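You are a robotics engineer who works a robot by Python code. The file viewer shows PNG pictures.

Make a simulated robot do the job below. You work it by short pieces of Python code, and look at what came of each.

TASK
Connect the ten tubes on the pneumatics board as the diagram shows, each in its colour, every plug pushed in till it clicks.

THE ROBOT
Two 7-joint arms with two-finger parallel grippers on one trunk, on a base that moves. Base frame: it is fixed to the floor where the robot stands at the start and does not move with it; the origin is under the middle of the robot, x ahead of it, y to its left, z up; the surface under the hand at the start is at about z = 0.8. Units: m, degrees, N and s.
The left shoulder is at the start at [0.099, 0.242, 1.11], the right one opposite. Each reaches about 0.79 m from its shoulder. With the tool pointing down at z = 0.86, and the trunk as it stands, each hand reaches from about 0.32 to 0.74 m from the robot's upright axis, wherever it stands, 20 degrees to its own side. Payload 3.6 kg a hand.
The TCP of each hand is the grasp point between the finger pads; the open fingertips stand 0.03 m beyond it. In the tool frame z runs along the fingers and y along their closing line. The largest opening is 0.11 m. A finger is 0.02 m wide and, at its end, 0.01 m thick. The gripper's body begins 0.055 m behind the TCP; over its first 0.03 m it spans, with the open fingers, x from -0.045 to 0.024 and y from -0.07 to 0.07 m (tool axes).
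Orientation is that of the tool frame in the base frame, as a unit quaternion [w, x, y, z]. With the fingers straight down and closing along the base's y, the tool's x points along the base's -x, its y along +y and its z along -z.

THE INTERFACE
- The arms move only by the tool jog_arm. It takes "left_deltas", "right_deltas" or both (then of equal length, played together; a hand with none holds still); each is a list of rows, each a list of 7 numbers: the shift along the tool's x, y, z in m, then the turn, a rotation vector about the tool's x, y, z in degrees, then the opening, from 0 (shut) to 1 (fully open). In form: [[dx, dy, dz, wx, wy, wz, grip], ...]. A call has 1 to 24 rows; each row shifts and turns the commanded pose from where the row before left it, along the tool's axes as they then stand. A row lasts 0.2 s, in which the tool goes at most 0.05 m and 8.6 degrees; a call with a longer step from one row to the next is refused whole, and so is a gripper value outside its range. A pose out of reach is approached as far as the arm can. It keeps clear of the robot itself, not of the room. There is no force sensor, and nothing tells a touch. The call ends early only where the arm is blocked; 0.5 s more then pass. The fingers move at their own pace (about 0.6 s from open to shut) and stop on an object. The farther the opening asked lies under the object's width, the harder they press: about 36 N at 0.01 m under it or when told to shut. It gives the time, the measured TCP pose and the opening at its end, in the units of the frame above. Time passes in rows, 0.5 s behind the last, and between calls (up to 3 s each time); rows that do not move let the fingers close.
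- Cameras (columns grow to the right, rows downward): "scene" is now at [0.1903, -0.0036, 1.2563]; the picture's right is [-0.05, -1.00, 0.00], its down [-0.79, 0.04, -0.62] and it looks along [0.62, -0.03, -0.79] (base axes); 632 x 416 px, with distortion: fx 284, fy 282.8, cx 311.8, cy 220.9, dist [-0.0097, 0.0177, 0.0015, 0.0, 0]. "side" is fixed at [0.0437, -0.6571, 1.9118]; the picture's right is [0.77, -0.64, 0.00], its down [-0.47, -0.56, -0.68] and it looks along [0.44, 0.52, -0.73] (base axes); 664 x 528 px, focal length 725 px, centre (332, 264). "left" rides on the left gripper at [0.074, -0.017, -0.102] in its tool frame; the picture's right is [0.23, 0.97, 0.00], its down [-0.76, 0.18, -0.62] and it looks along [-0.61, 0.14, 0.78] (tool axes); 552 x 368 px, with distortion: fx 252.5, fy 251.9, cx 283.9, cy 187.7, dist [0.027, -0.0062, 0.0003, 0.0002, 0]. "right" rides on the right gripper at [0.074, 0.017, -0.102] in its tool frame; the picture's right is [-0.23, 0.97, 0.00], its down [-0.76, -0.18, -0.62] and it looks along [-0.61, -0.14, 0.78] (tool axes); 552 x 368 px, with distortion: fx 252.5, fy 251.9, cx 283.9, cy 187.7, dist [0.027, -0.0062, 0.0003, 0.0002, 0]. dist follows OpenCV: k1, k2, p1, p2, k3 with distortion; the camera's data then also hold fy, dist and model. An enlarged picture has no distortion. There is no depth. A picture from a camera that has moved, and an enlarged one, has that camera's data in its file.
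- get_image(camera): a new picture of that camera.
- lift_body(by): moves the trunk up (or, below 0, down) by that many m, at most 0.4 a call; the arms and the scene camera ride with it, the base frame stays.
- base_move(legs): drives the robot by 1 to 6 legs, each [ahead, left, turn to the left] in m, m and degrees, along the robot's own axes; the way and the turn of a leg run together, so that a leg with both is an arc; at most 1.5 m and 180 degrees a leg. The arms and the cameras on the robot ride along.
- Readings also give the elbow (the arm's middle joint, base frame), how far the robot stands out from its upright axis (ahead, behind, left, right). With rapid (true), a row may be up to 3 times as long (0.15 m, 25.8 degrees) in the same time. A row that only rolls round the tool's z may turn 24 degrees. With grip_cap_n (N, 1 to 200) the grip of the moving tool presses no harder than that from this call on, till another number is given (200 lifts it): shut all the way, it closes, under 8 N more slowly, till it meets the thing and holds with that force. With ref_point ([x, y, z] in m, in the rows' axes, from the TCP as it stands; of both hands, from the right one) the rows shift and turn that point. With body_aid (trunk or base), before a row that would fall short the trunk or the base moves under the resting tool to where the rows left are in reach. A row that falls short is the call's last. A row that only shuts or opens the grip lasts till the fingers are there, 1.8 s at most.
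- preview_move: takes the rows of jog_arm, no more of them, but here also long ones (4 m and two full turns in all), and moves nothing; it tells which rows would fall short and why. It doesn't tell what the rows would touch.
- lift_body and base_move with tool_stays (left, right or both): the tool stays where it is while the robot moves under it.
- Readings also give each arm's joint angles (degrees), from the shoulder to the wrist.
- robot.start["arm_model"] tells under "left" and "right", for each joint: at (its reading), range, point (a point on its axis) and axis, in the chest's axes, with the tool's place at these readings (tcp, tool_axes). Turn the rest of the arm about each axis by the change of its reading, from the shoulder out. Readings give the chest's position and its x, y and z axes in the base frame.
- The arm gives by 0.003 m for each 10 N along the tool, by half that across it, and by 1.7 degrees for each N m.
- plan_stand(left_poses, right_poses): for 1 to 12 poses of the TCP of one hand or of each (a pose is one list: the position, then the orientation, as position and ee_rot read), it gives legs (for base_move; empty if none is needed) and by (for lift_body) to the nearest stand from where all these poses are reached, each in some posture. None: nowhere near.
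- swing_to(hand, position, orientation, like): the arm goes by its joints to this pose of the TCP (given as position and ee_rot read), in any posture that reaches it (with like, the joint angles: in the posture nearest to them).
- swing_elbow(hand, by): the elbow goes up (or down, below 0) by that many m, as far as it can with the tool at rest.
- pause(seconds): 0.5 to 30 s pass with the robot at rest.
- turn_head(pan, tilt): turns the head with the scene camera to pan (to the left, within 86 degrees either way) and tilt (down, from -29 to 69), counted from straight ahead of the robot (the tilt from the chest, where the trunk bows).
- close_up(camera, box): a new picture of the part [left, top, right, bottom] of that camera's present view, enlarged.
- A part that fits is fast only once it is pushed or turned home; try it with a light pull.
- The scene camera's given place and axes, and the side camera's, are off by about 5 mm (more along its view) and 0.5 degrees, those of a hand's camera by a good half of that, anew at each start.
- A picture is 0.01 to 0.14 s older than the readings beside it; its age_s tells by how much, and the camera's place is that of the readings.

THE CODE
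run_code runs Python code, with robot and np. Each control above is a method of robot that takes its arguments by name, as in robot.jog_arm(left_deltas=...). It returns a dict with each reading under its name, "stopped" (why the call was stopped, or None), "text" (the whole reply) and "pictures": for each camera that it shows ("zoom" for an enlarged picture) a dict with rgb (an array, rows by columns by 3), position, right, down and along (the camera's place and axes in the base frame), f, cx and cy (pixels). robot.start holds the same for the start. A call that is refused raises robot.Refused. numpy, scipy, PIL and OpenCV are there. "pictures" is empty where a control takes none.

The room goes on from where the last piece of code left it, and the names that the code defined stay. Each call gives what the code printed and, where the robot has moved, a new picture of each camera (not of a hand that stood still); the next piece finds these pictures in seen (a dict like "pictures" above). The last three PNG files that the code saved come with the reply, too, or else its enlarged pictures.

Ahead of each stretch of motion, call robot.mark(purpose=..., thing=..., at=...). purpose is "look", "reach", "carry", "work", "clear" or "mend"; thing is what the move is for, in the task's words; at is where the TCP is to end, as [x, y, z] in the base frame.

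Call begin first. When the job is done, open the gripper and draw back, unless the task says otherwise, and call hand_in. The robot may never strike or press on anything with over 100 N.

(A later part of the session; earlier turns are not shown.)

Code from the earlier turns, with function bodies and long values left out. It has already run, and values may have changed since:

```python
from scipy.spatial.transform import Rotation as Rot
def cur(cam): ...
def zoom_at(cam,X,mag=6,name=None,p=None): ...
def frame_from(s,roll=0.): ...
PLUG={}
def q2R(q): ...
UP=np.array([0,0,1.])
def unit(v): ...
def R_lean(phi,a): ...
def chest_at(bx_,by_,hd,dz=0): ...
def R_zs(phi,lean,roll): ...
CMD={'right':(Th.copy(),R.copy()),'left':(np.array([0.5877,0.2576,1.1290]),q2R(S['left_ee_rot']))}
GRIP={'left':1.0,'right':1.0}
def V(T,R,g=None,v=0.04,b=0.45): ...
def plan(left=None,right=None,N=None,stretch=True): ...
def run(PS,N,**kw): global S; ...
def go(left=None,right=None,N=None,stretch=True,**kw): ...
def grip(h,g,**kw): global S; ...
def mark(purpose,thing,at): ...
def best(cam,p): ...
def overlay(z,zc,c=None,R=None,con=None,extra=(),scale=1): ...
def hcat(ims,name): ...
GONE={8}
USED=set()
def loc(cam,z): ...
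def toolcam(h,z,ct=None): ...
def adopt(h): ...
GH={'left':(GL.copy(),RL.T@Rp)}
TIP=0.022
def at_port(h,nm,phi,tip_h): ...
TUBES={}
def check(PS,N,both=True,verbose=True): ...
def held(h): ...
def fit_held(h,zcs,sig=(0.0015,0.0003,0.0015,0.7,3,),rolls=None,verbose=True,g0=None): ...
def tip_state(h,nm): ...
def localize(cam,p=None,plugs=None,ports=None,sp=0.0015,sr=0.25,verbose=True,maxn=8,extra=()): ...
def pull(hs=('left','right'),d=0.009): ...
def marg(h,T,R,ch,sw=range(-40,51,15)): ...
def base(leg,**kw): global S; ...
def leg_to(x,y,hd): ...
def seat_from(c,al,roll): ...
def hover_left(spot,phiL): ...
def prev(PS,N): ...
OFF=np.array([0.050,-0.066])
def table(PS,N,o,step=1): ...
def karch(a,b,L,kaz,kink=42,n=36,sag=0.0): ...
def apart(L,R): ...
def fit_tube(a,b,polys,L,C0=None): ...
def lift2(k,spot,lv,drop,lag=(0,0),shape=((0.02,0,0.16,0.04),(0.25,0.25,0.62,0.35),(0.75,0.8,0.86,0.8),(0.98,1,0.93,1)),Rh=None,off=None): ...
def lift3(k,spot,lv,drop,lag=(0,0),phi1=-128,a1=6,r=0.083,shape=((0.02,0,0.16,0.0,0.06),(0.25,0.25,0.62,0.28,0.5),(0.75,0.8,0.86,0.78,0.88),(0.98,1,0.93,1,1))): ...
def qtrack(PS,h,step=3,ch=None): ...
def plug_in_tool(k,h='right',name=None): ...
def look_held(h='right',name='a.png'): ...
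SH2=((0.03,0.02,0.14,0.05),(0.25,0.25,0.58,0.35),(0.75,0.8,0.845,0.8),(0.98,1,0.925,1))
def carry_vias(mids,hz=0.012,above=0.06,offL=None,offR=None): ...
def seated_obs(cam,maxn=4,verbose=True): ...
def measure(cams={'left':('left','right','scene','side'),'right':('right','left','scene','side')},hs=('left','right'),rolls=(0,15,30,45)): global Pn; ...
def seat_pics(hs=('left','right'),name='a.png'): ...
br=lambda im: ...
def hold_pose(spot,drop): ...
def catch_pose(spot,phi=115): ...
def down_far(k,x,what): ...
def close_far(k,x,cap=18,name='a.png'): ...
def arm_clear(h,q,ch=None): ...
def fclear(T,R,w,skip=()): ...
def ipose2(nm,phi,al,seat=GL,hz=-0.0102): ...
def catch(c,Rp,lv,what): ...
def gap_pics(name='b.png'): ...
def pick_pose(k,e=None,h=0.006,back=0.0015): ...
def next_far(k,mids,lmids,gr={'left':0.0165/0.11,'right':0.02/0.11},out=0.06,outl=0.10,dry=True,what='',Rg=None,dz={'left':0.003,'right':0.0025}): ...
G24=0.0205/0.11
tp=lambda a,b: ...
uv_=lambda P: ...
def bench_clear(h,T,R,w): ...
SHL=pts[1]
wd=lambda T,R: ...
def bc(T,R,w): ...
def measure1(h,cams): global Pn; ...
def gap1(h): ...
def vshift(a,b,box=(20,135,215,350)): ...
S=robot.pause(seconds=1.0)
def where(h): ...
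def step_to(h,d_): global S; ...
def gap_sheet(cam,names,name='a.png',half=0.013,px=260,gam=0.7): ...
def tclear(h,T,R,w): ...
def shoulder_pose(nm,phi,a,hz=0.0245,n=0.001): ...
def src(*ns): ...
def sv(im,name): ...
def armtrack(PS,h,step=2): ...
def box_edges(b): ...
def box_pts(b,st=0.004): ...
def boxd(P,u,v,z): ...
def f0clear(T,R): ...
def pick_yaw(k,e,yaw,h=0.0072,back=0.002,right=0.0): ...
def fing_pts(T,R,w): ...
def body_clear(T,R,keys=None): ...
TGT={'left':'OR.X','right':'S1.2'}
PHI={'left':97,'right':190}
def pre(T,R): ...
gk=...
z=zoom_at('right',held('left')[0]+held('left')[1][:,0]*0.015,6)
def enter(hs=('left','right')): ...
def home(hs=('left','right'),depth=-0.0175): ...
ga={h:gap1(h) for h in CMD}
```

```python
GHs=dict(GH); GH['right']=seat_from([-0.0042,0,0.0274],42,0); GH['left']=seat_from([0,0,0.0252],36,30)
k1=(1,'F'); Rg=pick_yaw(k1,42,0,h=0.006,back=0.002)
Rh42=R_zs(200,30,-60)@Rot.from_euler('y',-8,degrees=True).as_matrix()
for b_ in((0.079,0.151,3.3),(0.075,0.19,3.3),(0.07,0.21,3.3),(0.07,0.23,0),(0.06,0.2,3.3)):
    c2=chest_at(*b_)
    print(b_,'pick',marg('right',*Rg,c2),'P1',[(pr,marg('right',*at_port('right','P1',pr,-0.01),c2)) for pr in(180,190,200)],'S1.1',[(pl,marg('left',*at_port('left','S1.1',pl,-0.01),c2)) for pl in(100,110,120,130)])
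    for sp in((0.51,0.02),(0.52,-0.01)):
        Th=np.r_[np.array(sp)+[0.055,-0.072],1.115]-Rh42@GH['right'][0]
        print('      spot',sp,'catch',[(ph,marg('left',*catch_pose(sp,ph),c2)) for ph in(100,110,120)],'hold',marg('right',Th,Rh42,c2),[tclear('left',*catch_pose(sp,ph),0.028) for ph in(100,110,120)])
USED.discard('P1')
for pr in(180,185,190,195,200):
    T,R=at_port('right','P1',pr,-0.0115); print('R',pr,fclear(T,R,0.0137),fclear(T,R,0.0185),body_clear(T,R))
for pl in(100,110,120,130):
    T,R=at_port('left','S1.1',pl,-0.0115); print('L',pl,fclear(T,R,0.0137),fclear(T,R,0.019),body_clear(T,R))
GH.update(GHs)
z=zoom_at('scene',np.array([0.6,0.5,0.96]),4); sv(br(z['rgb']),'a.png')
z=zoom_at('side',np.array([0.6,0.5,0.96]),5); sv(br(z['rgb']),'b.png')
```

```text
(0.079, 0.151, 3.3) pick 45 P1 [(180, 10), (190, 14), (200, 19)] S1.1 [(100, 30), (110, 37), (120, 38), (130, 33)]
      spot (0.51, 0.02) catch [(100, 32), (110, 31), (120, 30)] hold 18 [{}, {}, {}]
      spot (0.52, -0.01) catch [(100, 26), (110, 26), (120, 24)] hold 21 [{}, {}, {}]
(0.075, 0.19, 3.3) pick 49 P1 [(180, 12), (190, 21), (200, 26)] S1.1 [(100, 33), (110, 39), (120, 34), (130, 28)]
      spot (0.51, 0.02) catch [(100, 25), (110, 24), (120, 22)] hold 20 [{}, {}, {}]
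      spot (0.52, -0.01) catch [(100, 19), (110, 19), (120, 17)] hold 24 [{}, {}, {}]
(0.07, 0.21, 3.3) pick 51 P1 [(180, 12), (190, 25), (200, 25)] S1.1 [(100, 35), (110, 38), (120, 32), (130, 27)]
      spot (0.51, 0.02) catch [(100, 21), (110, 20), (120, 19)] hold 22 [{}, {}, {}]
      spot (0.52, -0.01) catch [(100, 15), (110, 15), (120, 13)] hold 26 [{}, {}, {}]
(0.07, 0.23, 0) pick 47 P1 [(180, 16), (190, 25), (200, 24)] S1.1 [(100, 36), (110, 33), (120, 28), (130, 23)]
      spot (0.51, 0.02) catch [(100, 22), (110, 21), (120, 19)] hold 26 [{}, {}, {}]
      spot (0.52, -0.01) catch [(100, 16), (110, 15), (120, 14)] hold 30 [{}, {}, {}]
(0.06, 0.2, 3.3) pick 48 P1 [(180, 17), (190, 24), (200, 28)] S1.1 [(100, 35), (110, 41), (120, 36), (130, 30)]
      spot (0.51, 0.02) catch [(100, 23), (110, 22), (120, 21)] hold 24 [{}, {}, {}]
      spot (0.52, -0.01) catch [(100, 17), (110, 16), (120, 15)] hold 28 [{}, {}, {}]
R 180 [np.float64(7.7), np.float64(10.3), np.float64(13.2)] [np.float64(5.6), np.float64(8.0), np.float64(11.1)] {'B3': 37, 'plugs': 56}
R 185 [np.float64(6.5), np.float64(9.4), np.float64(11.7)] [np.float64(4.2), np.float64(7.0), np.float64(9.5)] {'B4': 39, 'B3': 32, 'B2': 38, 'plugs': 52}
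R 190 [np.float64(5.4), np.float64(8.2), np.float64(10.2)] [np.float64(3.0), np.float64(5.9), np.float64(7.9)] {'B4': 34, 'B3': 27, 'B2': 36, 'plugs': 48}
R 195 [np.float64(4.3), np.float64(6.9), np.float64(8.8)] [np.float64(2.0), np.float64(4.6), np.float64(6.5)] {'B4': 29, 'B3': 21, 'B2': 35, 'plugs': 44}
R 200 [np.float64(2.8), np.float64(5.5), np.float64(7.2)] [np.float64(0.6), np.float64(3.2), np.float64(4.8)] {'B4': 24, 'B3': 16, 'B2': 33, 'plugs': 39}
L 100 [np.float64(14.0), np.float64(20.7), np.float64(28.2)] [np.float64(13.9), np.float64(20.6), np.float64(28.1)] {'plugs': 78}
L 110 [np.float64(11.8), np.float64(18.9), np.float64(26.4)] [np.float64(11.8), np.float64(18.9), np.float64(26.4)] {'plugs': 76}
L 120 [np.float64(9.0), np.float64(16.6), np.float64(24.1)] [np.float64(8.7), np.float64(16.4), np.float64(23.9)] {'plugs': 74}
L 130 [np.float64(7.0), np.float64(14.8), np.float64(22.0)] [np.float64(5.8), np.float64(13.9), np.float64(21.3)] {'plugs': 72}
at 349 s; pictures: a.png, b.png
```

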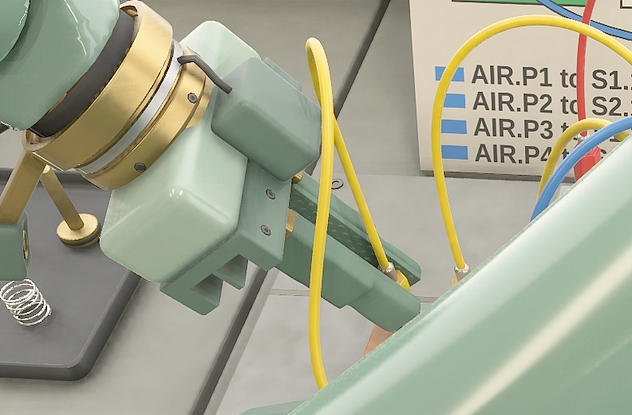

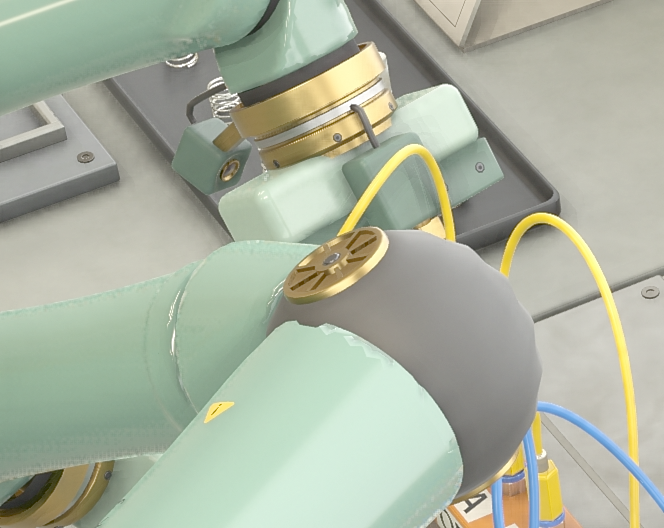

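```python
zl0=S['left_position'][2]
pull(d=0.0092)
gb={h:gap1(h) for h in CMD}
for h in CMD: print(h,'moved in picture',vshift(ga[h],gb[h]))
print('left rose',(S['left_position'][2]-zl0)*1000); where('right')
sv(np.vstack([np.hstack([br(g_[h]) for h in('left','right')]) for g_ in(ga,gb)]),'a.png')
```

```text
rows 3 t 350.4
left: at [0.6459, 0.5046, 0.8872] off [ 0.7 -1.2 -0.6] mm 0.39 deg w 0.0118 q [  69   31  -47   88  114 -104  -11] elbow [0.3941, 0.7535, 0.9697]
right: at [0.5246, 0.4899, 0.879] off [-0.2 -1.7 -1. ] mm 0.26 deg w 0.0136 q [ 111  -11 -112  104   80 -100  150] elbow [0.4878, 0.2238, 1.1359]
right moved in picture (0.13, 0)
left moved in picture (0.07, -1)
left rose 0.09999999999998899
t 350.4 right tip [ -0.5   0.  -10. ] cmd tip z -8.3 give -1.7 axis [-0.001  0.003 -1.   ]
at 350 s; pictures: scene, side, a.png
```

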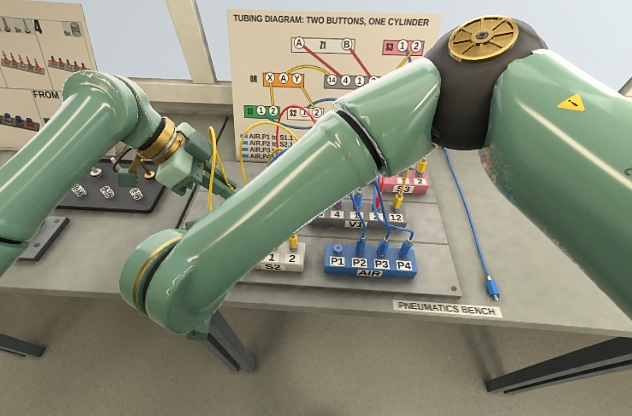

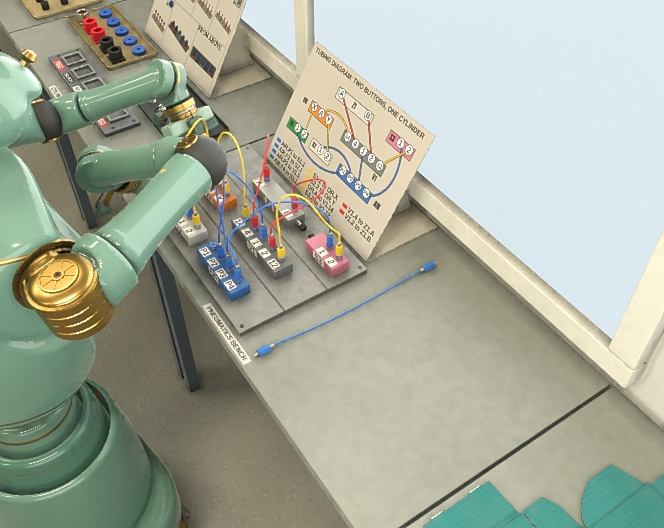

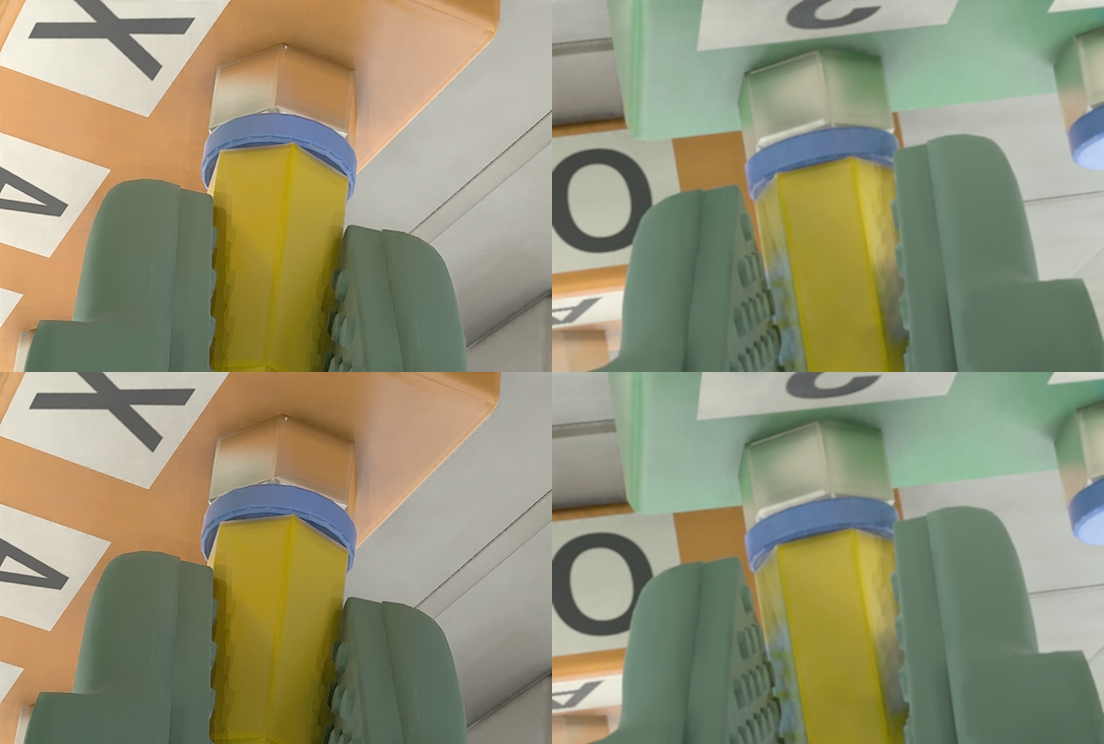

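```python
TUBES['Y4']=karch('S1.2','OR.X',0.296,0,kink=3)
gr={'left':0.019/0.11,'right':0.0205/0.11}
G0=dict(GRIP); C0=dict(CMD)
for h in GRIP: GRIP[h]=gr[h]; CMD[h]=(CMD[h][0]-UP*0.0017,CMD[h][1])
rel={h:[(CMD[h][0],CMD[h][1],gr[h])]*3 for h in CMD}
Tl,Rl=CMD['left']; Tr,Rr=CMD['right']
lv=[V(Tl-Rl[:,2]*0.10,Rl,v=0.025),V((0.60,0.57,1.105),R_lean(105,36))]
rv=[V(Tr-Rr[:,2]*0.07,Rr,v=0.025),V((0.49,0.42,1.05),R_zs(188,45,-10))]
PS,N=plan(lv,rv); GRIP.update(G0); CMD.update(C0)
PS={h:rel[h]+PS[h] for h in PS}; N+=3
o=check(PS,N); table(PS,N,o,1); prev(PS,N); armtrack(PS,'left'); armtrack(PS,'right')
mark('clear','let go of the yellow plugs in OR.X and S1.2',PS['right'][-1][0]); n1=7; run({h:PS[h][:n1] for h in PS},n1)
gap_sheet('left',['OR.X','OR.A','OR.Y','S1.2','S2.1'],name='a.png'); gap_sheet('right',['S1.2','S2.1','S2.2','OR.A','OR.Y'],name='b.png')
```

```text
hands apart min 64 | ferrules apart max 167 end 167 | left: over things 7 diagram 153 tubes 5 | right: over things 2 diagram 263 tubes 6
0 [0.645 0.506 0.886] [0.525 0.492 0.878] [ 64 100   7 153   5   2 263   6]
1 [0.645 0.506 0.886] [0.525 0.492 0.878] [ 64 100   7 153   5   2 263   6]
2 [0.645 0.506 0.886] [0.525 0.492 0.878] [ 64 100   7 153   5   2 263   6]
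3 [0.644 0.512 0.896] [0.518 0.49  0.885] [ 71 106  16 159   7   8 271  10]
4 [0.643 0.525 0.915] [0.505 0.488 0.899] [ 86 120  36 170  13  22 287  20]
5 [0.641 0.537 0.934] [0.492 0.485 0.913] [101 134  55 182  23  36 303  31]
6 [0.638 0.549 0.957] [0.484 0.478 0.933] [109 145  78 197  34  56 317  40]
7 [0.633 0.558 0.985] [0.481 0.468 0.957] [113 152 105 217  43  79 327  46]
8 [0.625 0.563 1.017] [0.482 0.455 0.983] [114 155 137 240  43 105 337  49]
9 [0.615 0.566 1.052] [0.485 0.441 1.01 ] [114 158 173 266  51 132 346  49]
10 [0.605 0.569 1.087] [0.488 0.427 1.037] [117 163 208 293  75 158 355  54]
11 [0.6   0.57  1.105] [0.49 0.42 1.05] [120 167 226 306  90 171 360  58]
rows 12 every row is in reach
left [(1, 49, 0, 'Y4', 77), (3, 47, 0, 'Y4', 86), (5, 40, 0, 'Y4', 126), (7, 32, 0, 'Y4', 171), (9, 25, 0, 'Y4', 225), (11, 20, 0, 'Y4', 269)] [ 101   49  -58   97  144 -107    8] [0.37 0.83 1.11]
right [(1, 14, 0, 'B3', 29), (3, 17, 0, 'B3', 26), (5, 15, 0, 'B3', 46), (7, 14, 0, 'B3', 113), (9, 16, 0, 'B3', 170), (11, 20, 0, 'B3', 202)] [ 134    3  -95  123  109 -109  142] [0.46 0.14 1.27]
rows 7 t 352.4
left: at [0.6381, 0.546, 0.9566] off [-0.3 -2.6 -0.5] mm 0.34 deg w 0.0191 q [  76   38  -47   90  126 -110   -6] elbow [0.3908, 0.7843, 1.0062]
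right: at [0.4843, 0.4771, 0.9314] off [ 0.3 -1.2 -1.5] mm 0.21 deg w 0.0204 q [ 120  -11 -107  114   92 -106  157] elbow [0.4754, 0.2172, 1.1885]
at 352 s; pictures: scene, right, left, side, a.png, b.png
```

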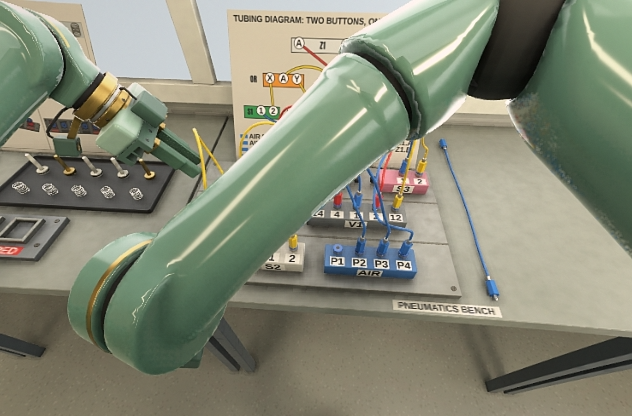

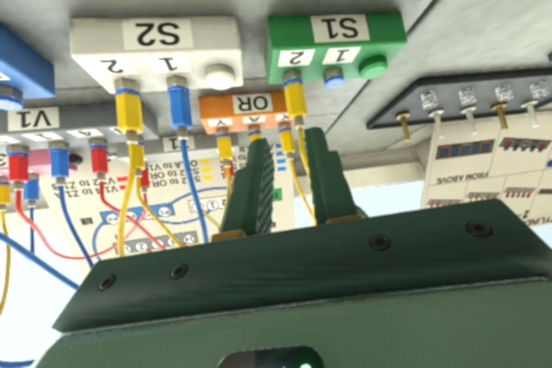

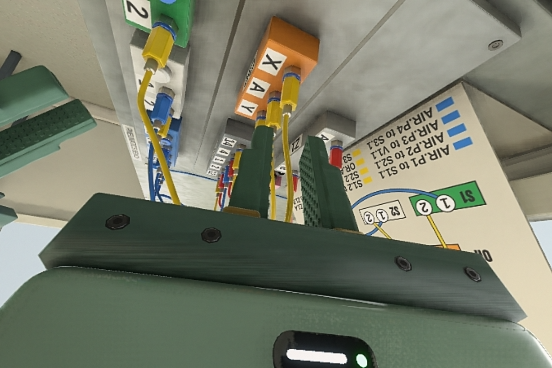

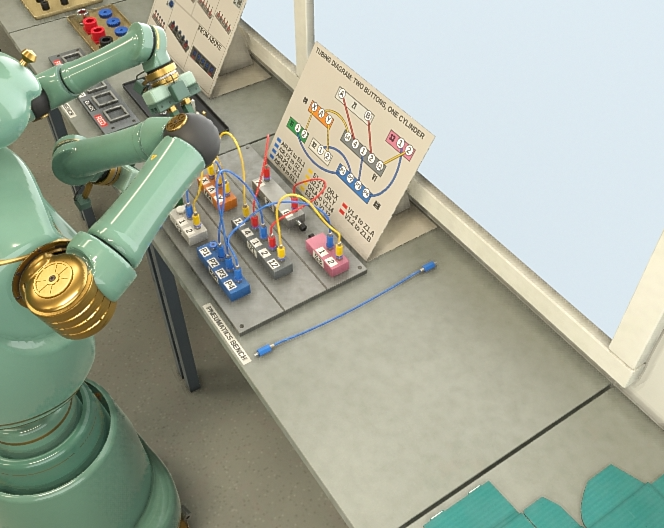

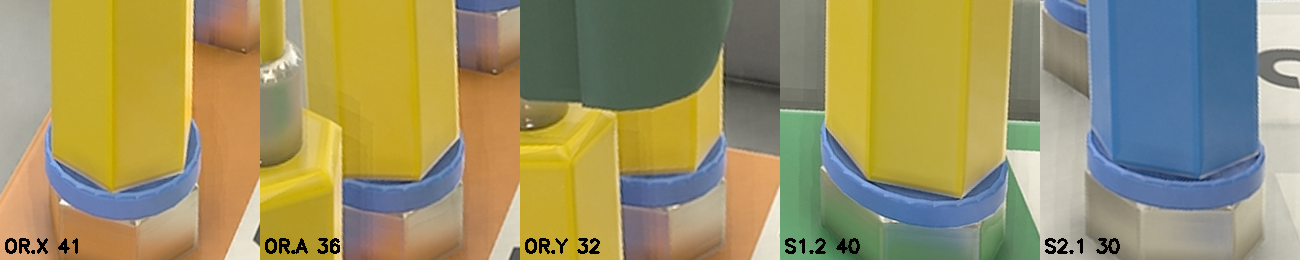

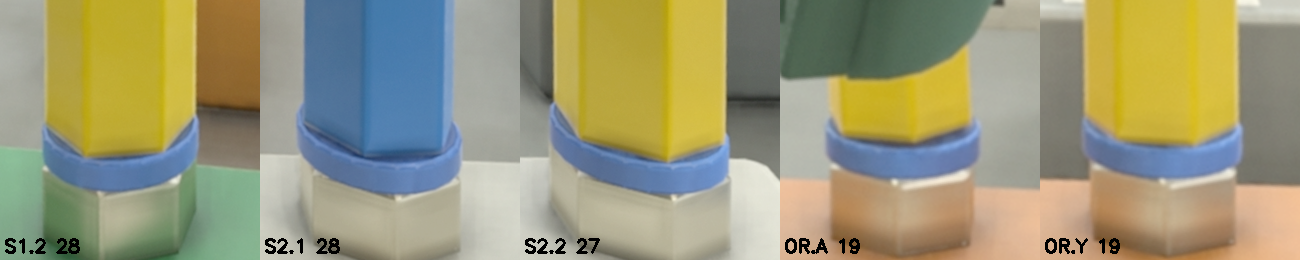

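```python
run({h:PS[h][n1:] for h in PS},N-n1)
what='blue tube for P1 to S1.1'; k=(1,'F'); Rg=pick_yaw(k,42,0,h=0.006,back=0.002)
off0={h:(np.array(S[h+'_position'])-CMD[h][0],q2R(S[h+'_ee_rot'])@CMD[h][1].T) for h in CMD}
mark('reach',what,Rg[0])
base(leg_to(0.07,0.19,3.2))
for h in CMD: CMD[h]=(np.array(S[h+'_position'])-off0[h][0],off0[h][1].T@q2R(S[h+'_ee_rot']))
print(S['chest position'],S['chest axes'])
localize('scene',maxn=1); localize('left',maxn=2,sp=0.003,extra=seated_obs('left')); localize('right',maxn=2,sp=0.003,extra=seated_obs('right'))
z=zoom_at('scene',np.array([0.6,0.47,0.95]),3); sv(br(z['rgb']),'a.png'); zA=z; zAc=loc('scene',z)
z=zoom_at('side',np.array([0.6,0.47,0.95]),5); sv(br(z['rgb']),'b.png'); zB=z; zBc=best('side',z)
```

```text
rows 5 t 353.9
left: at [0.5998, 0.5692, 1.1052] off [-0.2 -0.8  0.2] mm 0.29 deg w 0.0191 q [  95   46  -49   97  143 -114   14] elbow [0.3864, 0.8179, 1.0916]
right: at [0.4902, 0.4205, 1.0504] off [0.2 0.5 0.4] mm 0.59 deg w 0.0204 q [ 134    4  -95  123  108 -109  141] elbow [0.4613, 0.137, 1.263]
base None [0.0784 0.3482 3.1   ] -> [0.0698 0.1944 3.6   ] t 355.8
left: at [0.5904, 0.4141, 1.1045] off [ 1.  -6.6 -0.5] mm 0.19 deg w 0.0191 q [  95   46  -49   97  143 -114   14] elbow [0.3753, 0.6646, 1.089]
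right: at [0.4824, 0.2629, 1.0487] off [ 1.6 -6.9 -1.3] mm 0.45 deg w 0.0204 q [ 134    4  -95  123  108 -109  141] elbow [0.4538, -0.0171, 1.2637]
[0.1507, 0.1998, 1.1094] [[0.9721, 0.0604, -0.2265], [-0.0622, 0.9981, -0.0005], [0.2261, 0.0146, 0.974]]
scene 1 seen [-0.1  0.1  0. ] [-0.01 -0.03  0.01]
   Z1.B [ 1.8 -0.9] 0.99
   V1.2 [ 2.2 -1.7] 0.44
   V1.12 [ 1.7 -1.1] 0.92
   S3.2 [ 3.1 -1.9] 0.85
left seen ['Z1.B*', 'V1.12*', 'S3.2*'] dropped [] rms 0.71 
   true-cmd mm [ 0.9 -0.1 -0.7] deg [0.17 0.04 0.28]
   V1.2 [ 2.7 -0.9] 0.96
   V1.14 [ 2.9 -0.1] 0.96
   OR.Y [3.2 0.7] 0.93
   OR.A [3.2 0.4] 0.98
right seen [(1, 'F'), 'V1.2*', 'V1.14*', 'OR.Y*', 'OR.A*'] dropped [] rms 0.36 
   true-cmd mm [0.5 1.2 0.2] deg [0.32 0.31 0.24]
at 356 s; pictures: scene, right, left, side, a.png, b.png
```

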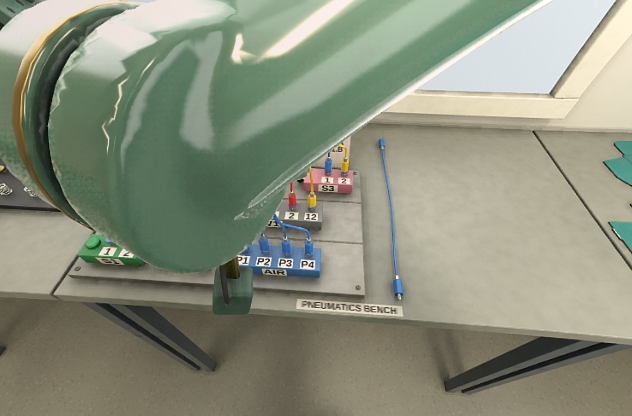

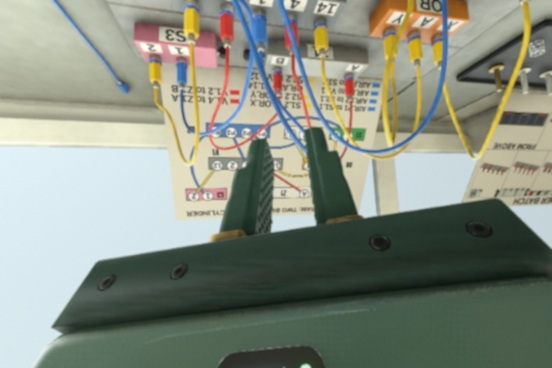

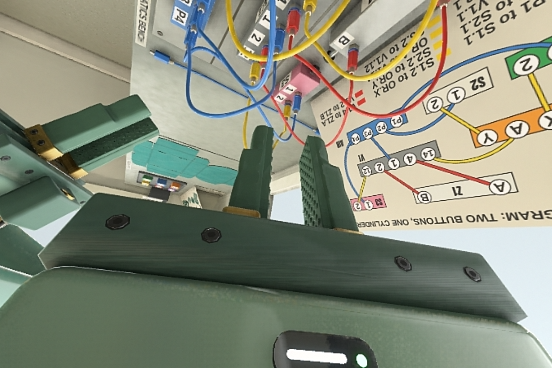

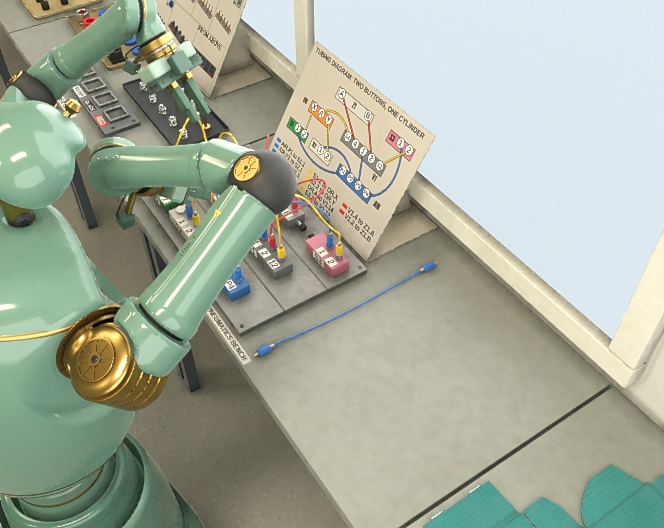

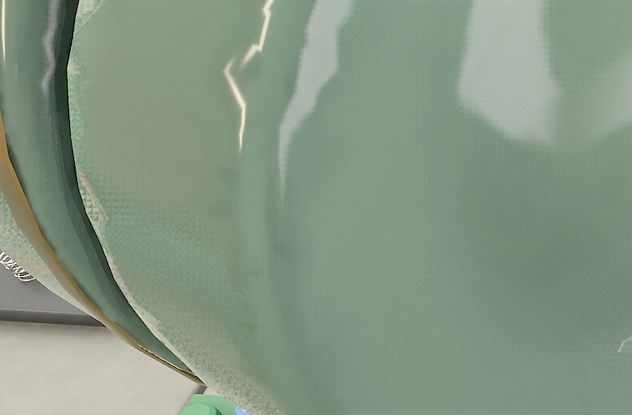

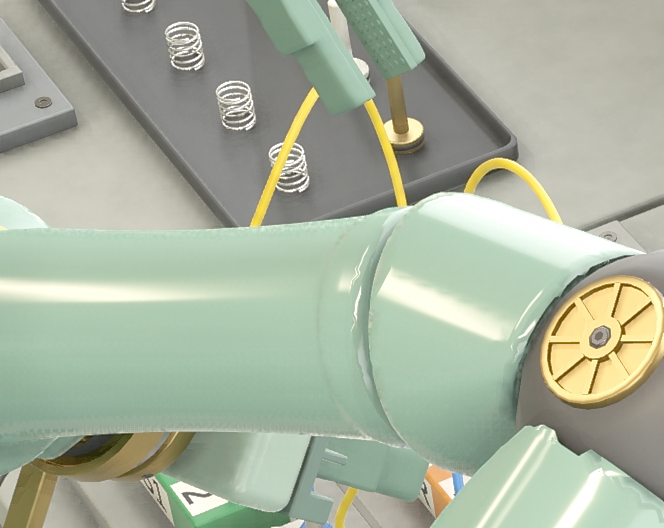

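```python
adopt('left'); adopt('right')
T,R=Rg; ph1=np.degrees(np.arctan2(-R[1,2],-R[0,2]))%360
Rm=lambda f:R_zs(188+(ph1-188)*f,45+3*f,-10-170*f)
rv=[V((0.555,0.13,1.075),Rm(0.3),g=G24),V((0.635,0.035,1.06),Rm(0.62)),V((0.775,0.0,0.985),Rm(0.97)),V(T+UP*0.06-R[:,2]*0.01,R),V(T+UP*0.02,R,v=0.025)]
PS,N=plan(None,rv); o=check(PS,N); table(PS,N,o,2); prev(PS,N); armtrack(PS,'right'); print([f0clear(*p[:2]).min() for p in PS['right'][-6:]],f0clear(T,R))
```

```text
hands apart min 125 | ferrules apart max 540 end 540 | left: over things 225 diagram 297 tubes 66 | right: over things 9 diagram 23 tubes 34
0 [0.489 0.253 1.051] [125 172 225 297  66 171 346  34]
2 [0.512 0.209 1.059] [152 195 225 297  66 176 325  49]
4 [0.536 0.166 1.067] [185 226 225 297  66 182 304  80]
6 [0.56  0.129 1.071] [217 258 225 297  66 183 282  80]
8 [0.584 0.096 1.069] [252 289 225 297  66 181 259  94]
10 [0.609 0.067 1.065] [275 319 225 297  66 214 236 109]
12 [0.638 0.044 1.055] [283 348 225 297  66 205 208 118]
14 [0.672 0.027 1.04 ] [291 376 225 297  66 192 176 116]
16 [0.71  0.016 1.02 ] [302 404 225 297  66 175 139  96]
18 [0.751 0.007 0.994] [318 437 225 297  66 153 102  86]
20 [0.8   0.002 0.943] [326 481 225 297  66 104  68  72]
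22 [0.829 0.004 0.883] [338 519 225 297  66  45  40  59]
24 [0.836 0.003 0.846] [348 540 225 297  66   9  23  54]
rows 25 every row is in reach
right [(1, 17, 0, 'B3', 210), (3, 14, 0, 'B3', 215), (5, 13, 0, 'B3', 224), (7, 13, 0, 'B3', 232), (9, 14, 0, 'Y1', 235), (11, 16, 0, 'Y1', 225), (13, 19, 0, 'Y1', 210), (15, 25, 0, 'Y1', 189), (17, 32, 0, 'Y1', 166), (19, 42, 0, 'Y1', 139), (21, 54, 0, 'Y1', 105), (23, 52, 0, 'Y1', 81), (24, 51, 0, 'Y1', 75)] [ 82  28 -77  67  48 -67 -99] [ 0.46 -0.15  1.01]
[np.float64(94.2), np.float64(84.1), np.float64(53.6), np.float64(31.1), np.float64(19.1), np.float64(16.1)] [51.8 45.8 51.5 50.5 15.2]
at 356 s; pictures: scene, side
```

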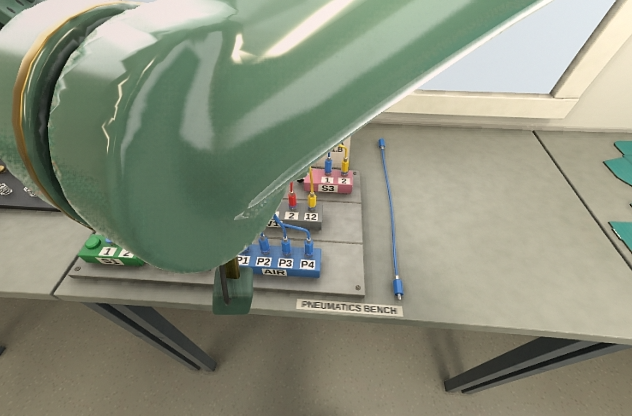

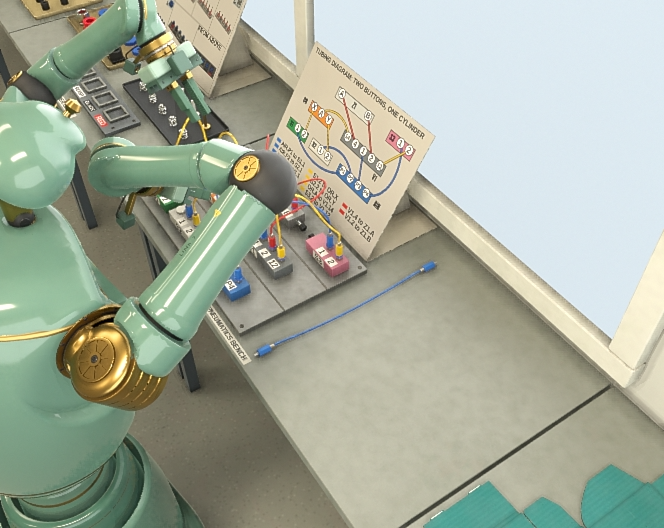

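```python
mark('reach',what,rv[-1]['T']); run(PS,N)
localize('right',maxn=5); adopt('right'); x=plug_in_tool(k,name='c.png')
localize('scene',maxn=1)
zA=zoom_at('scene',np.array([0.6,0.47,0.95]),3); zAc=loc('scene',zA); zB=zoom_at('side',np.array([0.6,0.47,0.95]),5); zBc=best('side',zB)
ex=list(zip(TUBES['Y4'][:-1],TUBES['Y4'][1:])); sv(br(overlay(zA,zAc,extra=ex)),'a.png'); sv(br(overlay(zB,zBc,extra=ex)),'b.png')
```

```text
rows 25 t 362.4
right: at [0.838, 0.003, 0.8516] off [ 1.9 -0.5  5.2] mm 0.37 deg w 0.0204 q [ 88  29 -88  67  52 -63 -95] elbow [0.4688, -0.1501, 1.0335]
right seen [(1, 'F')] dropped [] rms 0.02 
   true-cmd mm [ 3.9 -0.4  0.8] deg [ 0.01 -0.14 -0.  ]
plug seen off (world mm) [ 0.8  0.2 -3.2] 0.1 inl 0.95
scene 3 seen [-0.2  0.1  0. ] [-0.01 -0.03 -0.  ]
at 362 s; pictures: scene, right, side, c.png, a.png, b.png
```

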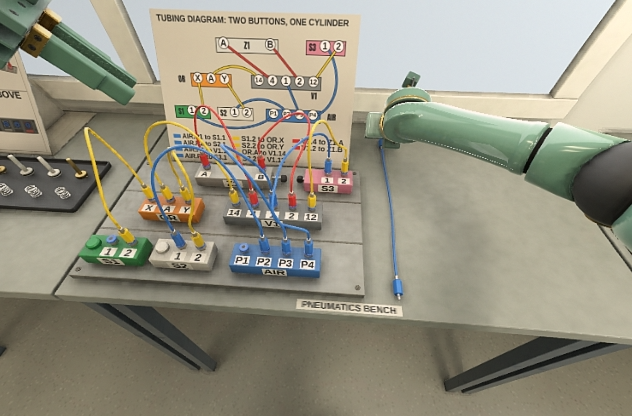

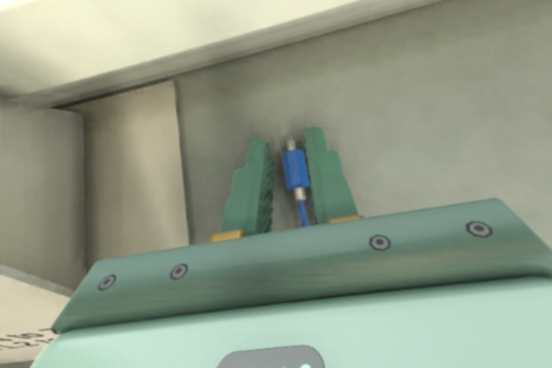

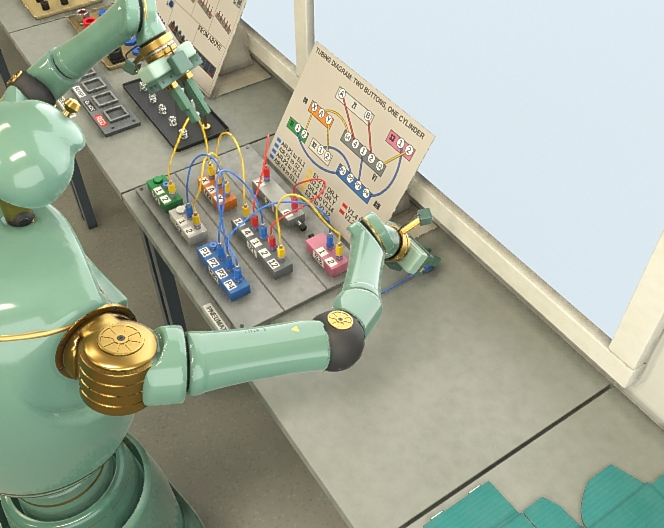

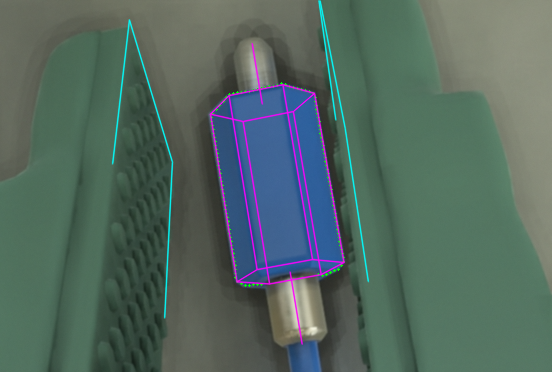

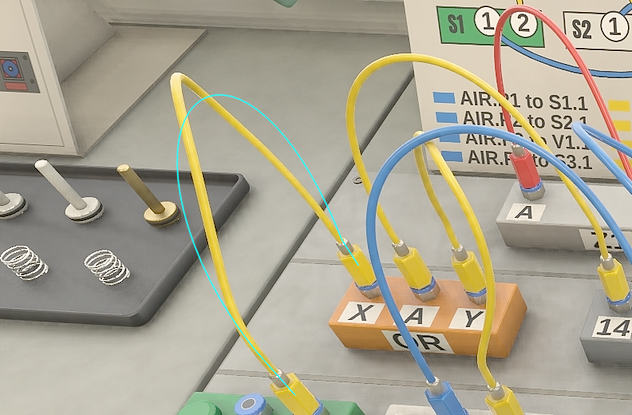

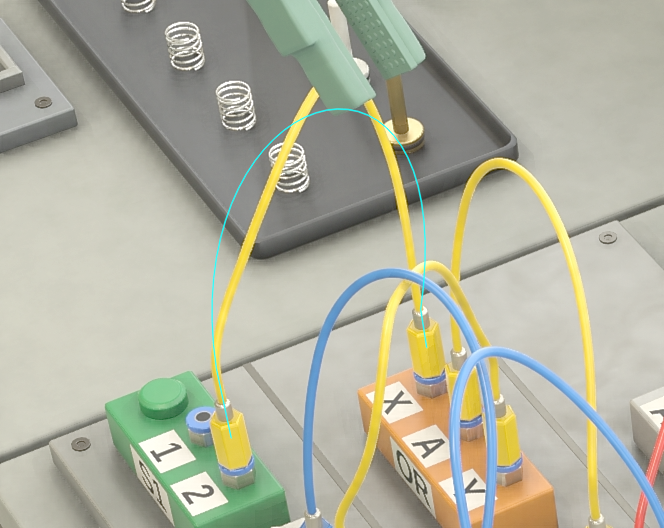

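```python
pA=[(262,362),(236,322),(215,262),(200,195),(187,130),(177,82),(195,92),(240,133),(285,178),(325,220)]
pB=[(218,375),(222,325),(243,255),(272,180),(300,115),(376,115),(398,185),(409,250),(416,295)]
TUBES['Y4']=fit_tube('S1.2','OR.X',[(zAc,pA),(zBc,pB)],0.298); print(np.round(TUBES['Y4'][::4],3))
T,R=CMD['right']; xx=x[:3]+np.array([-0.0003,0,0.0013]); CMD['right']=(T-xx,R); PLUG[k]['s']=Rot.from_euler('z',x[3]).as_matrix()@PLUG[k]['s']
Tp,Rp_=pick_yaw(k,42,0.0,h=0.007,back=0.0018); print(f0clear(Tp,Rp_)); print('free offset',np.round((np.array(S['right_position'])-CMD['right'][0])*1000,1))
mark('reach',what,Tp); go(right=[V(Tp+UP*0.012,Rp_,v=0.012,b=0.3),V(Tp,Rp_,v=0.007)])
x=plug_in_tool(k,name='c.png')
T,R=CMD['right']; Rp=frame_from(PLUG[k]['s']); c_=R.T@(PLUG[k]['c']+x[:3]-unit(R@[-0.51,0,0.85])*0.0028-T); print(c_*1000)
z=zoom_at('right',c_,5,p=toolcam('right',cur('right')))
g=fit_held('right',[dict(best('right',z),own=True)],sig=(0.002,0.002,0.002,1,1),rolls=[0],g0=(c_,R.T@Rp))
d=g[0]-np.array([-0.01,0,0.03]); print('h',(R@d)[2]*1000,'back',(R@d)@PLUG[k]['s']*1000)
hcat([br(overlay(z,toolcam('right',z),*g)),br(z['rgb'])],'a.png')
```

```text
[[0.547 0.495 0.862]
 [0.547 0.498 0.896]
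 [0.555 0.501 0.917]
 [0.565 0.501 0.938]
 [0.577 0.5   0.959]
 [0.589 0.498 0.979]
 [0.604 0.499 0.996]
 [0.623 0.508 1.007]
 [0.642 0.517 1.   ]
 [0.653 0.52  0.979]
 [0.656 0.516 0.956]
 [0.654 0.508 0.934]
 [0.65  0.5   0.912]
 [0.647 0.493 0.89 ]]
[51.3 45.8 51.7 50.2 15.2]
free offset [-1.4  0.1  2.5]
rows 4 t 363.5
right: at [0.8335, 0.005, 0.827] off [-2.8  1.6  1.6] mm 0.46 deg w 0.0204 q [ 86  28 -88  66  49 -61 -94] elbow [0.4694, -0.1475, 1.02]
plug seen off (world mm) [ 2.2 -0.9 -3.7] -0.0 inl 0.89
[-3.3743  0.6118 28.4411]
right seat [-2.12  1.07 25.43] alpha 41.8 yaw -0.2 roll -2 shift s,y,n [-1.4   1.07 -2.95] scores [127] [179] view offs [0. 0.]
h 8.913667536602105 back 1.8762290719152013
at 364 s; pictures: scene, right, side, c.png, a.png
```

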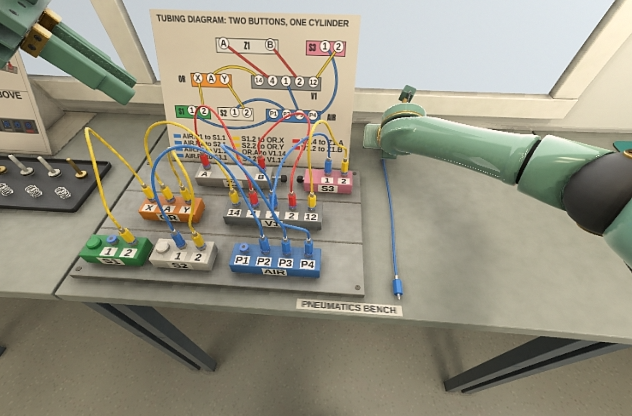

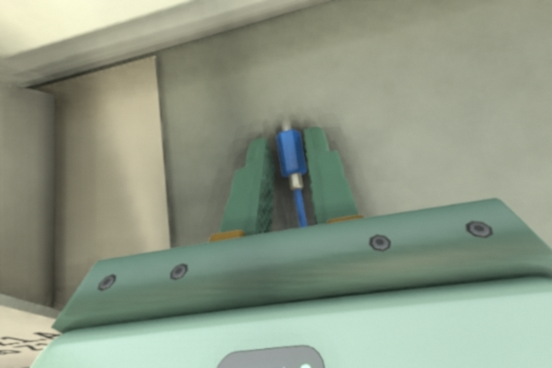

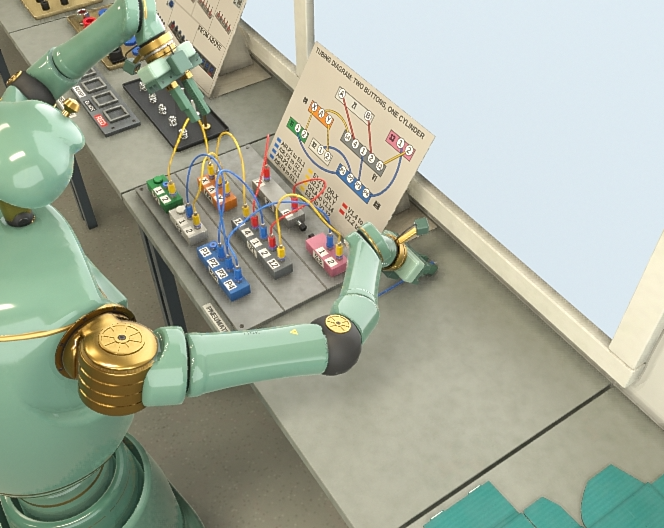

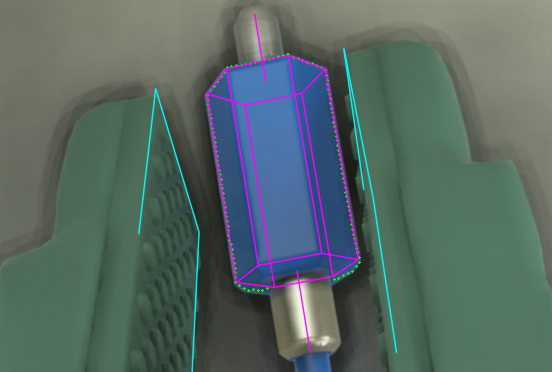

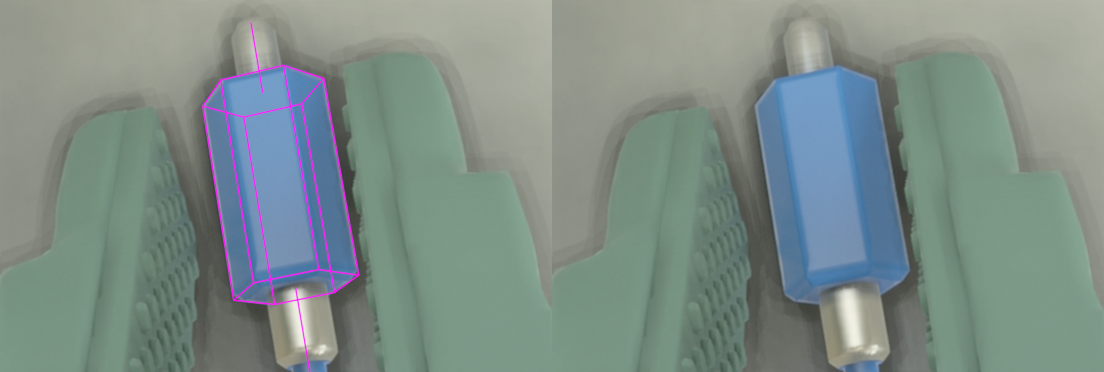

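```python
spot=(0.512,0.015)
mark('carry',what,np.r_[np.array(spot)+OFF,1.115])
grip('right',0.0,grip_cap_n=18); T,R=CMD['right']
GH['right']=seat_from([-0.0035,0,0.0284],42,0); GONE.add(1)
ps=[(T+UP*d_+np.array([-0.1,0.0,0])*d_,R,0.0) for d_ in(0.004,0.014,0.03)]
run({'right':ps},3); look_held()
```

```text
grip None 364.5
right: at [0.8336, 0.005, 0.827] off [-2.7  1.6  1.6] mm 0.69 deg w 0.0135 q [ 86  28 -88  66  49 -61 -94] elbow [0.4662, -0.1471, 1.0218]
rows 3 t 365.5
right: at [0.8299, 0.0038, 0.8555] off [-3.4  0.4  0.1] mm 0.45 deg w 0.0135 q [ 89  31 -89  71  53 -65 -92] elbow [0.4651, -0.1579, 1.0369]
right seat [-3.63  0.06 28.31] alpha 41.9 yaw 0.0 roll -3 shift s,y,n [-0.15  0.06  0.03] scores [56, 57, 56, 49] [128] view offs [0. 0.]
at 366 s; pictures: scene, right, side, a.png
```

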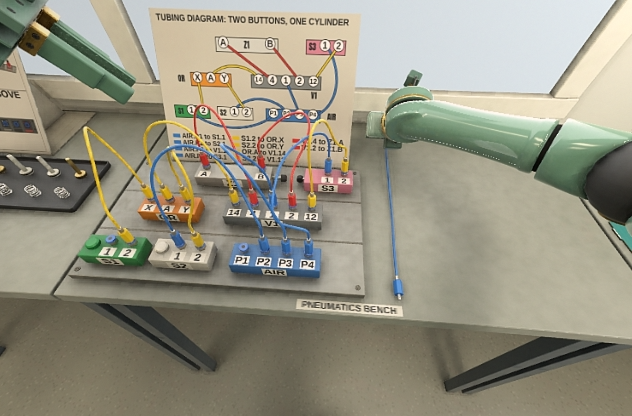

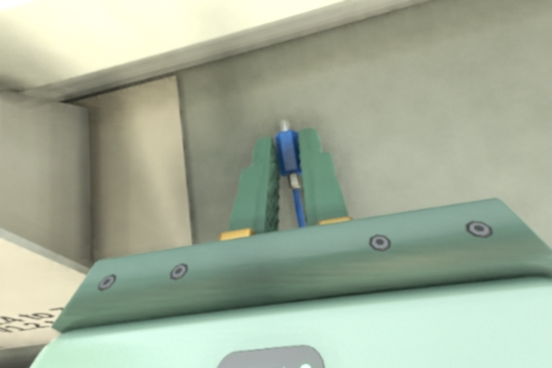

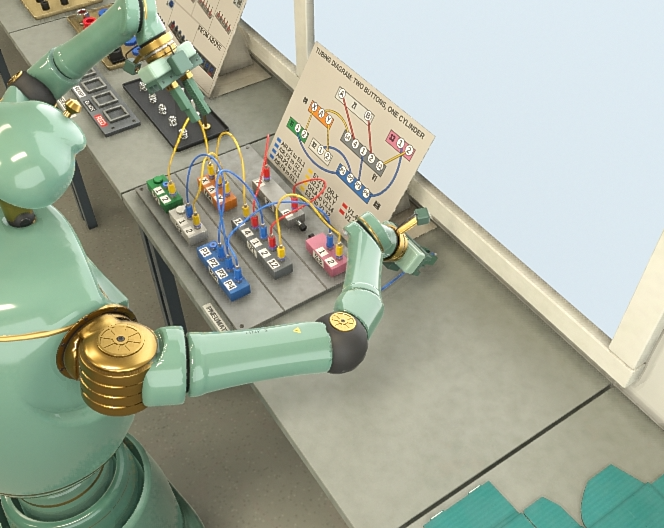

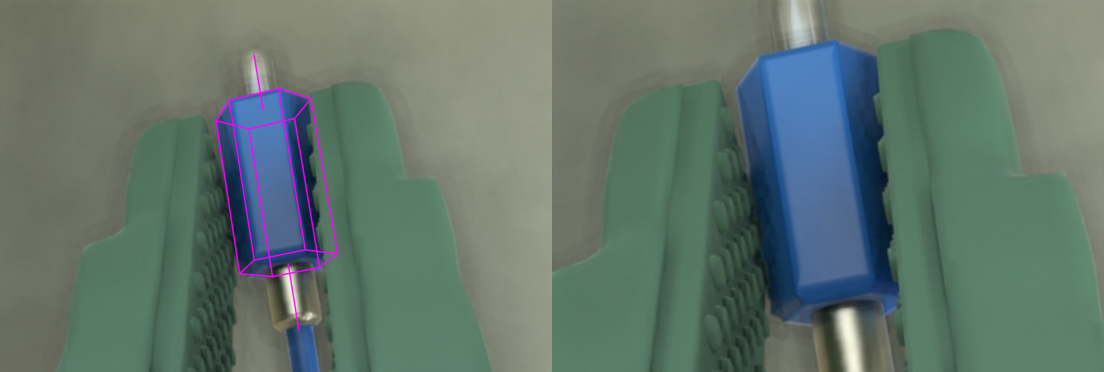

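```python
spot=(0.51,0.005); hv=hover_left(spot,112)
lv=[V((0.53,0.29,1.115),R_lean(108,37)),V((0.49,0.16,1.08),hv['R']),hv]
PS,N=lift2(k,spot,lv,0.2945,lag=(0.004,-0.004),shape=SH2,Rh=Rh42)
o=check(PS,N); table(PS,N,o,2); prev(PS,N); armtrack(PS,'right'); armtrack(PS,'left'); print([f0clear(*p[:2]).min() for p in PS['right'][:8]])
print(dict(zip(('shoulder',),[SHL])))
```

```text
hands apart min 160 | ferrules apart max 522 end 242 | left: over things 85 diagram 267 tubes 59 | right: over things 29 diagram 34 tubes 57
0 [0.586 0.404 1.105] [0.831 0.003 0.867] [334 522 226 301  64  29  34  57]
2 [0.565 0.361 1.108] [ 0.813 -0.002  0.921] [293 469 230 317  66  80  71  76]
4 [0.544 0.318 1.111] [ 0.782 -0.012  0.983] [267 411 232 332  61 139  97 121]
6 [0.526 0.274 1.108] [ 0.743 -0.024  1.027] [254 356 229 342  62 180 142 156]
8 [0.511 0.229 1.099] [ 0.697 -0.038  1.056] [239 303 220 346  78 208 193 192]
10 [0.499 0.186 1.082] [ 0.649 -0.052  1.08 ] [206 253 204 344 100 231 246 212]
12 [0.492 0.148 1.053] [ 0.602 -0.066  1.101] [184 215 174 332  94 252 297 237]
14 [0.489 0.118 1.016] [ 0.567 -0.074  1.113] [161 201 137 311  90 266 334 257]
16 [0.489 0.092 0.975] [ 0.553 -0.077  1.125] [164 211 123 289  89 278 351 268]
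18 [0.488 0.066 0.935] [ 0.551 -0.077  1.134] [168 234  95 271  87 287 357 272]
rows 20 every row is in reach
right [(1, 54, 0, 'Y1', 103), (3, 56, 0, 'Y1', 144), (5, 53, 0, 'Y1', 197), (7, 46, 0, 'Y1', 246), (9, 38, 0, 'Y1', 294), (11, 30, 0, 'Y1', 341), (13, 24, 0, 'Y1', 381), (15, 21, 0, 'Y1', 405), (17, 21, 0, 'Y1', 414), (19, 22, 0, 'Y1', 419)] [ 114   75  -63  122  134 -107    6] [ 0.31 -0.33  1.14]
left [(1, 21, 0, 'Y4', 200), (3, 24, 0, 'Y4', 205), (5, 28, 0, 'Y4', 206), (7, 27, 0, 'B2', 199), (9, 26, 0, 'Y4', 181), (11, 25, 0, 'Y4', 157), (13, 25, 0, 'B3', 134), (15, 27, 0, 'B3', 102), (17, 29, 0, 'B3', 72), (19, 27, 0, 'B3', 55)] [ 90   4 -84 108  81 -78  56] [0.46 0.45 1.04]
[np.float64(24.6), np.float64(39.4), np.float64(62.0), np.float64(88.9), np.float64(116.5), np.float64(144.4), np.float64(160.9), np.float64(175.3)]
{'shoulder': array([0.167 , 0.3965, 1.1079])}
at 366 s; pictures: scene, side
```

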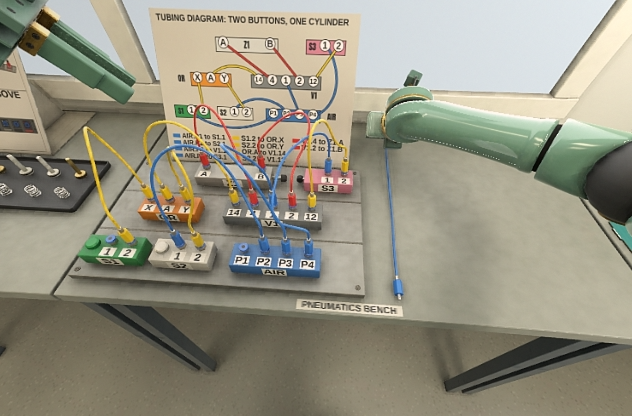

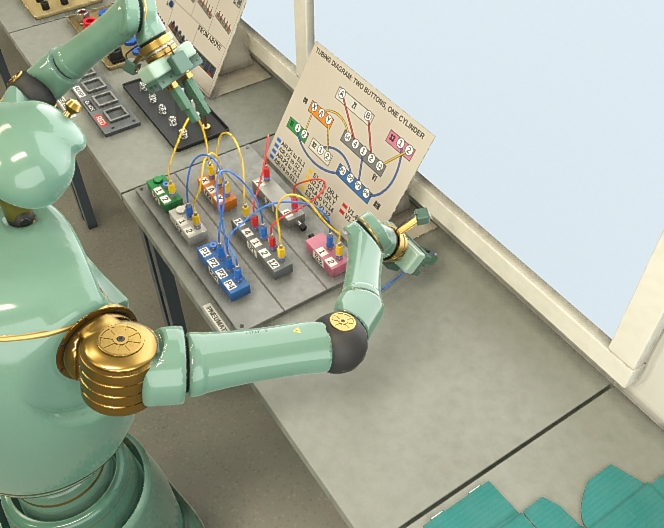

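```python
mark('carry',what,PS['right'][-1][0]); run(PS,N)
```

```text
rows 20 t 370.4
left: at [0.4867, 0.0586, 0.9259] off [-1.3 -0.7  0.9] mm 0.20 deg w 0.0396 q [ 82   3 -77 109  80 -87  55] elbow [0.4498, 0.447, 0.999]
right: at [0.5506, -0.0776, 1.1361] off [ 0.3 -0.6 -0.4] mm 0.13 deg w 0.0135 q [ 121   75  -71  122  134 -104    5] elbow [0.2981, -0.3298, 1.1467]
at 370 s; pictures: scene, right, left, side
```

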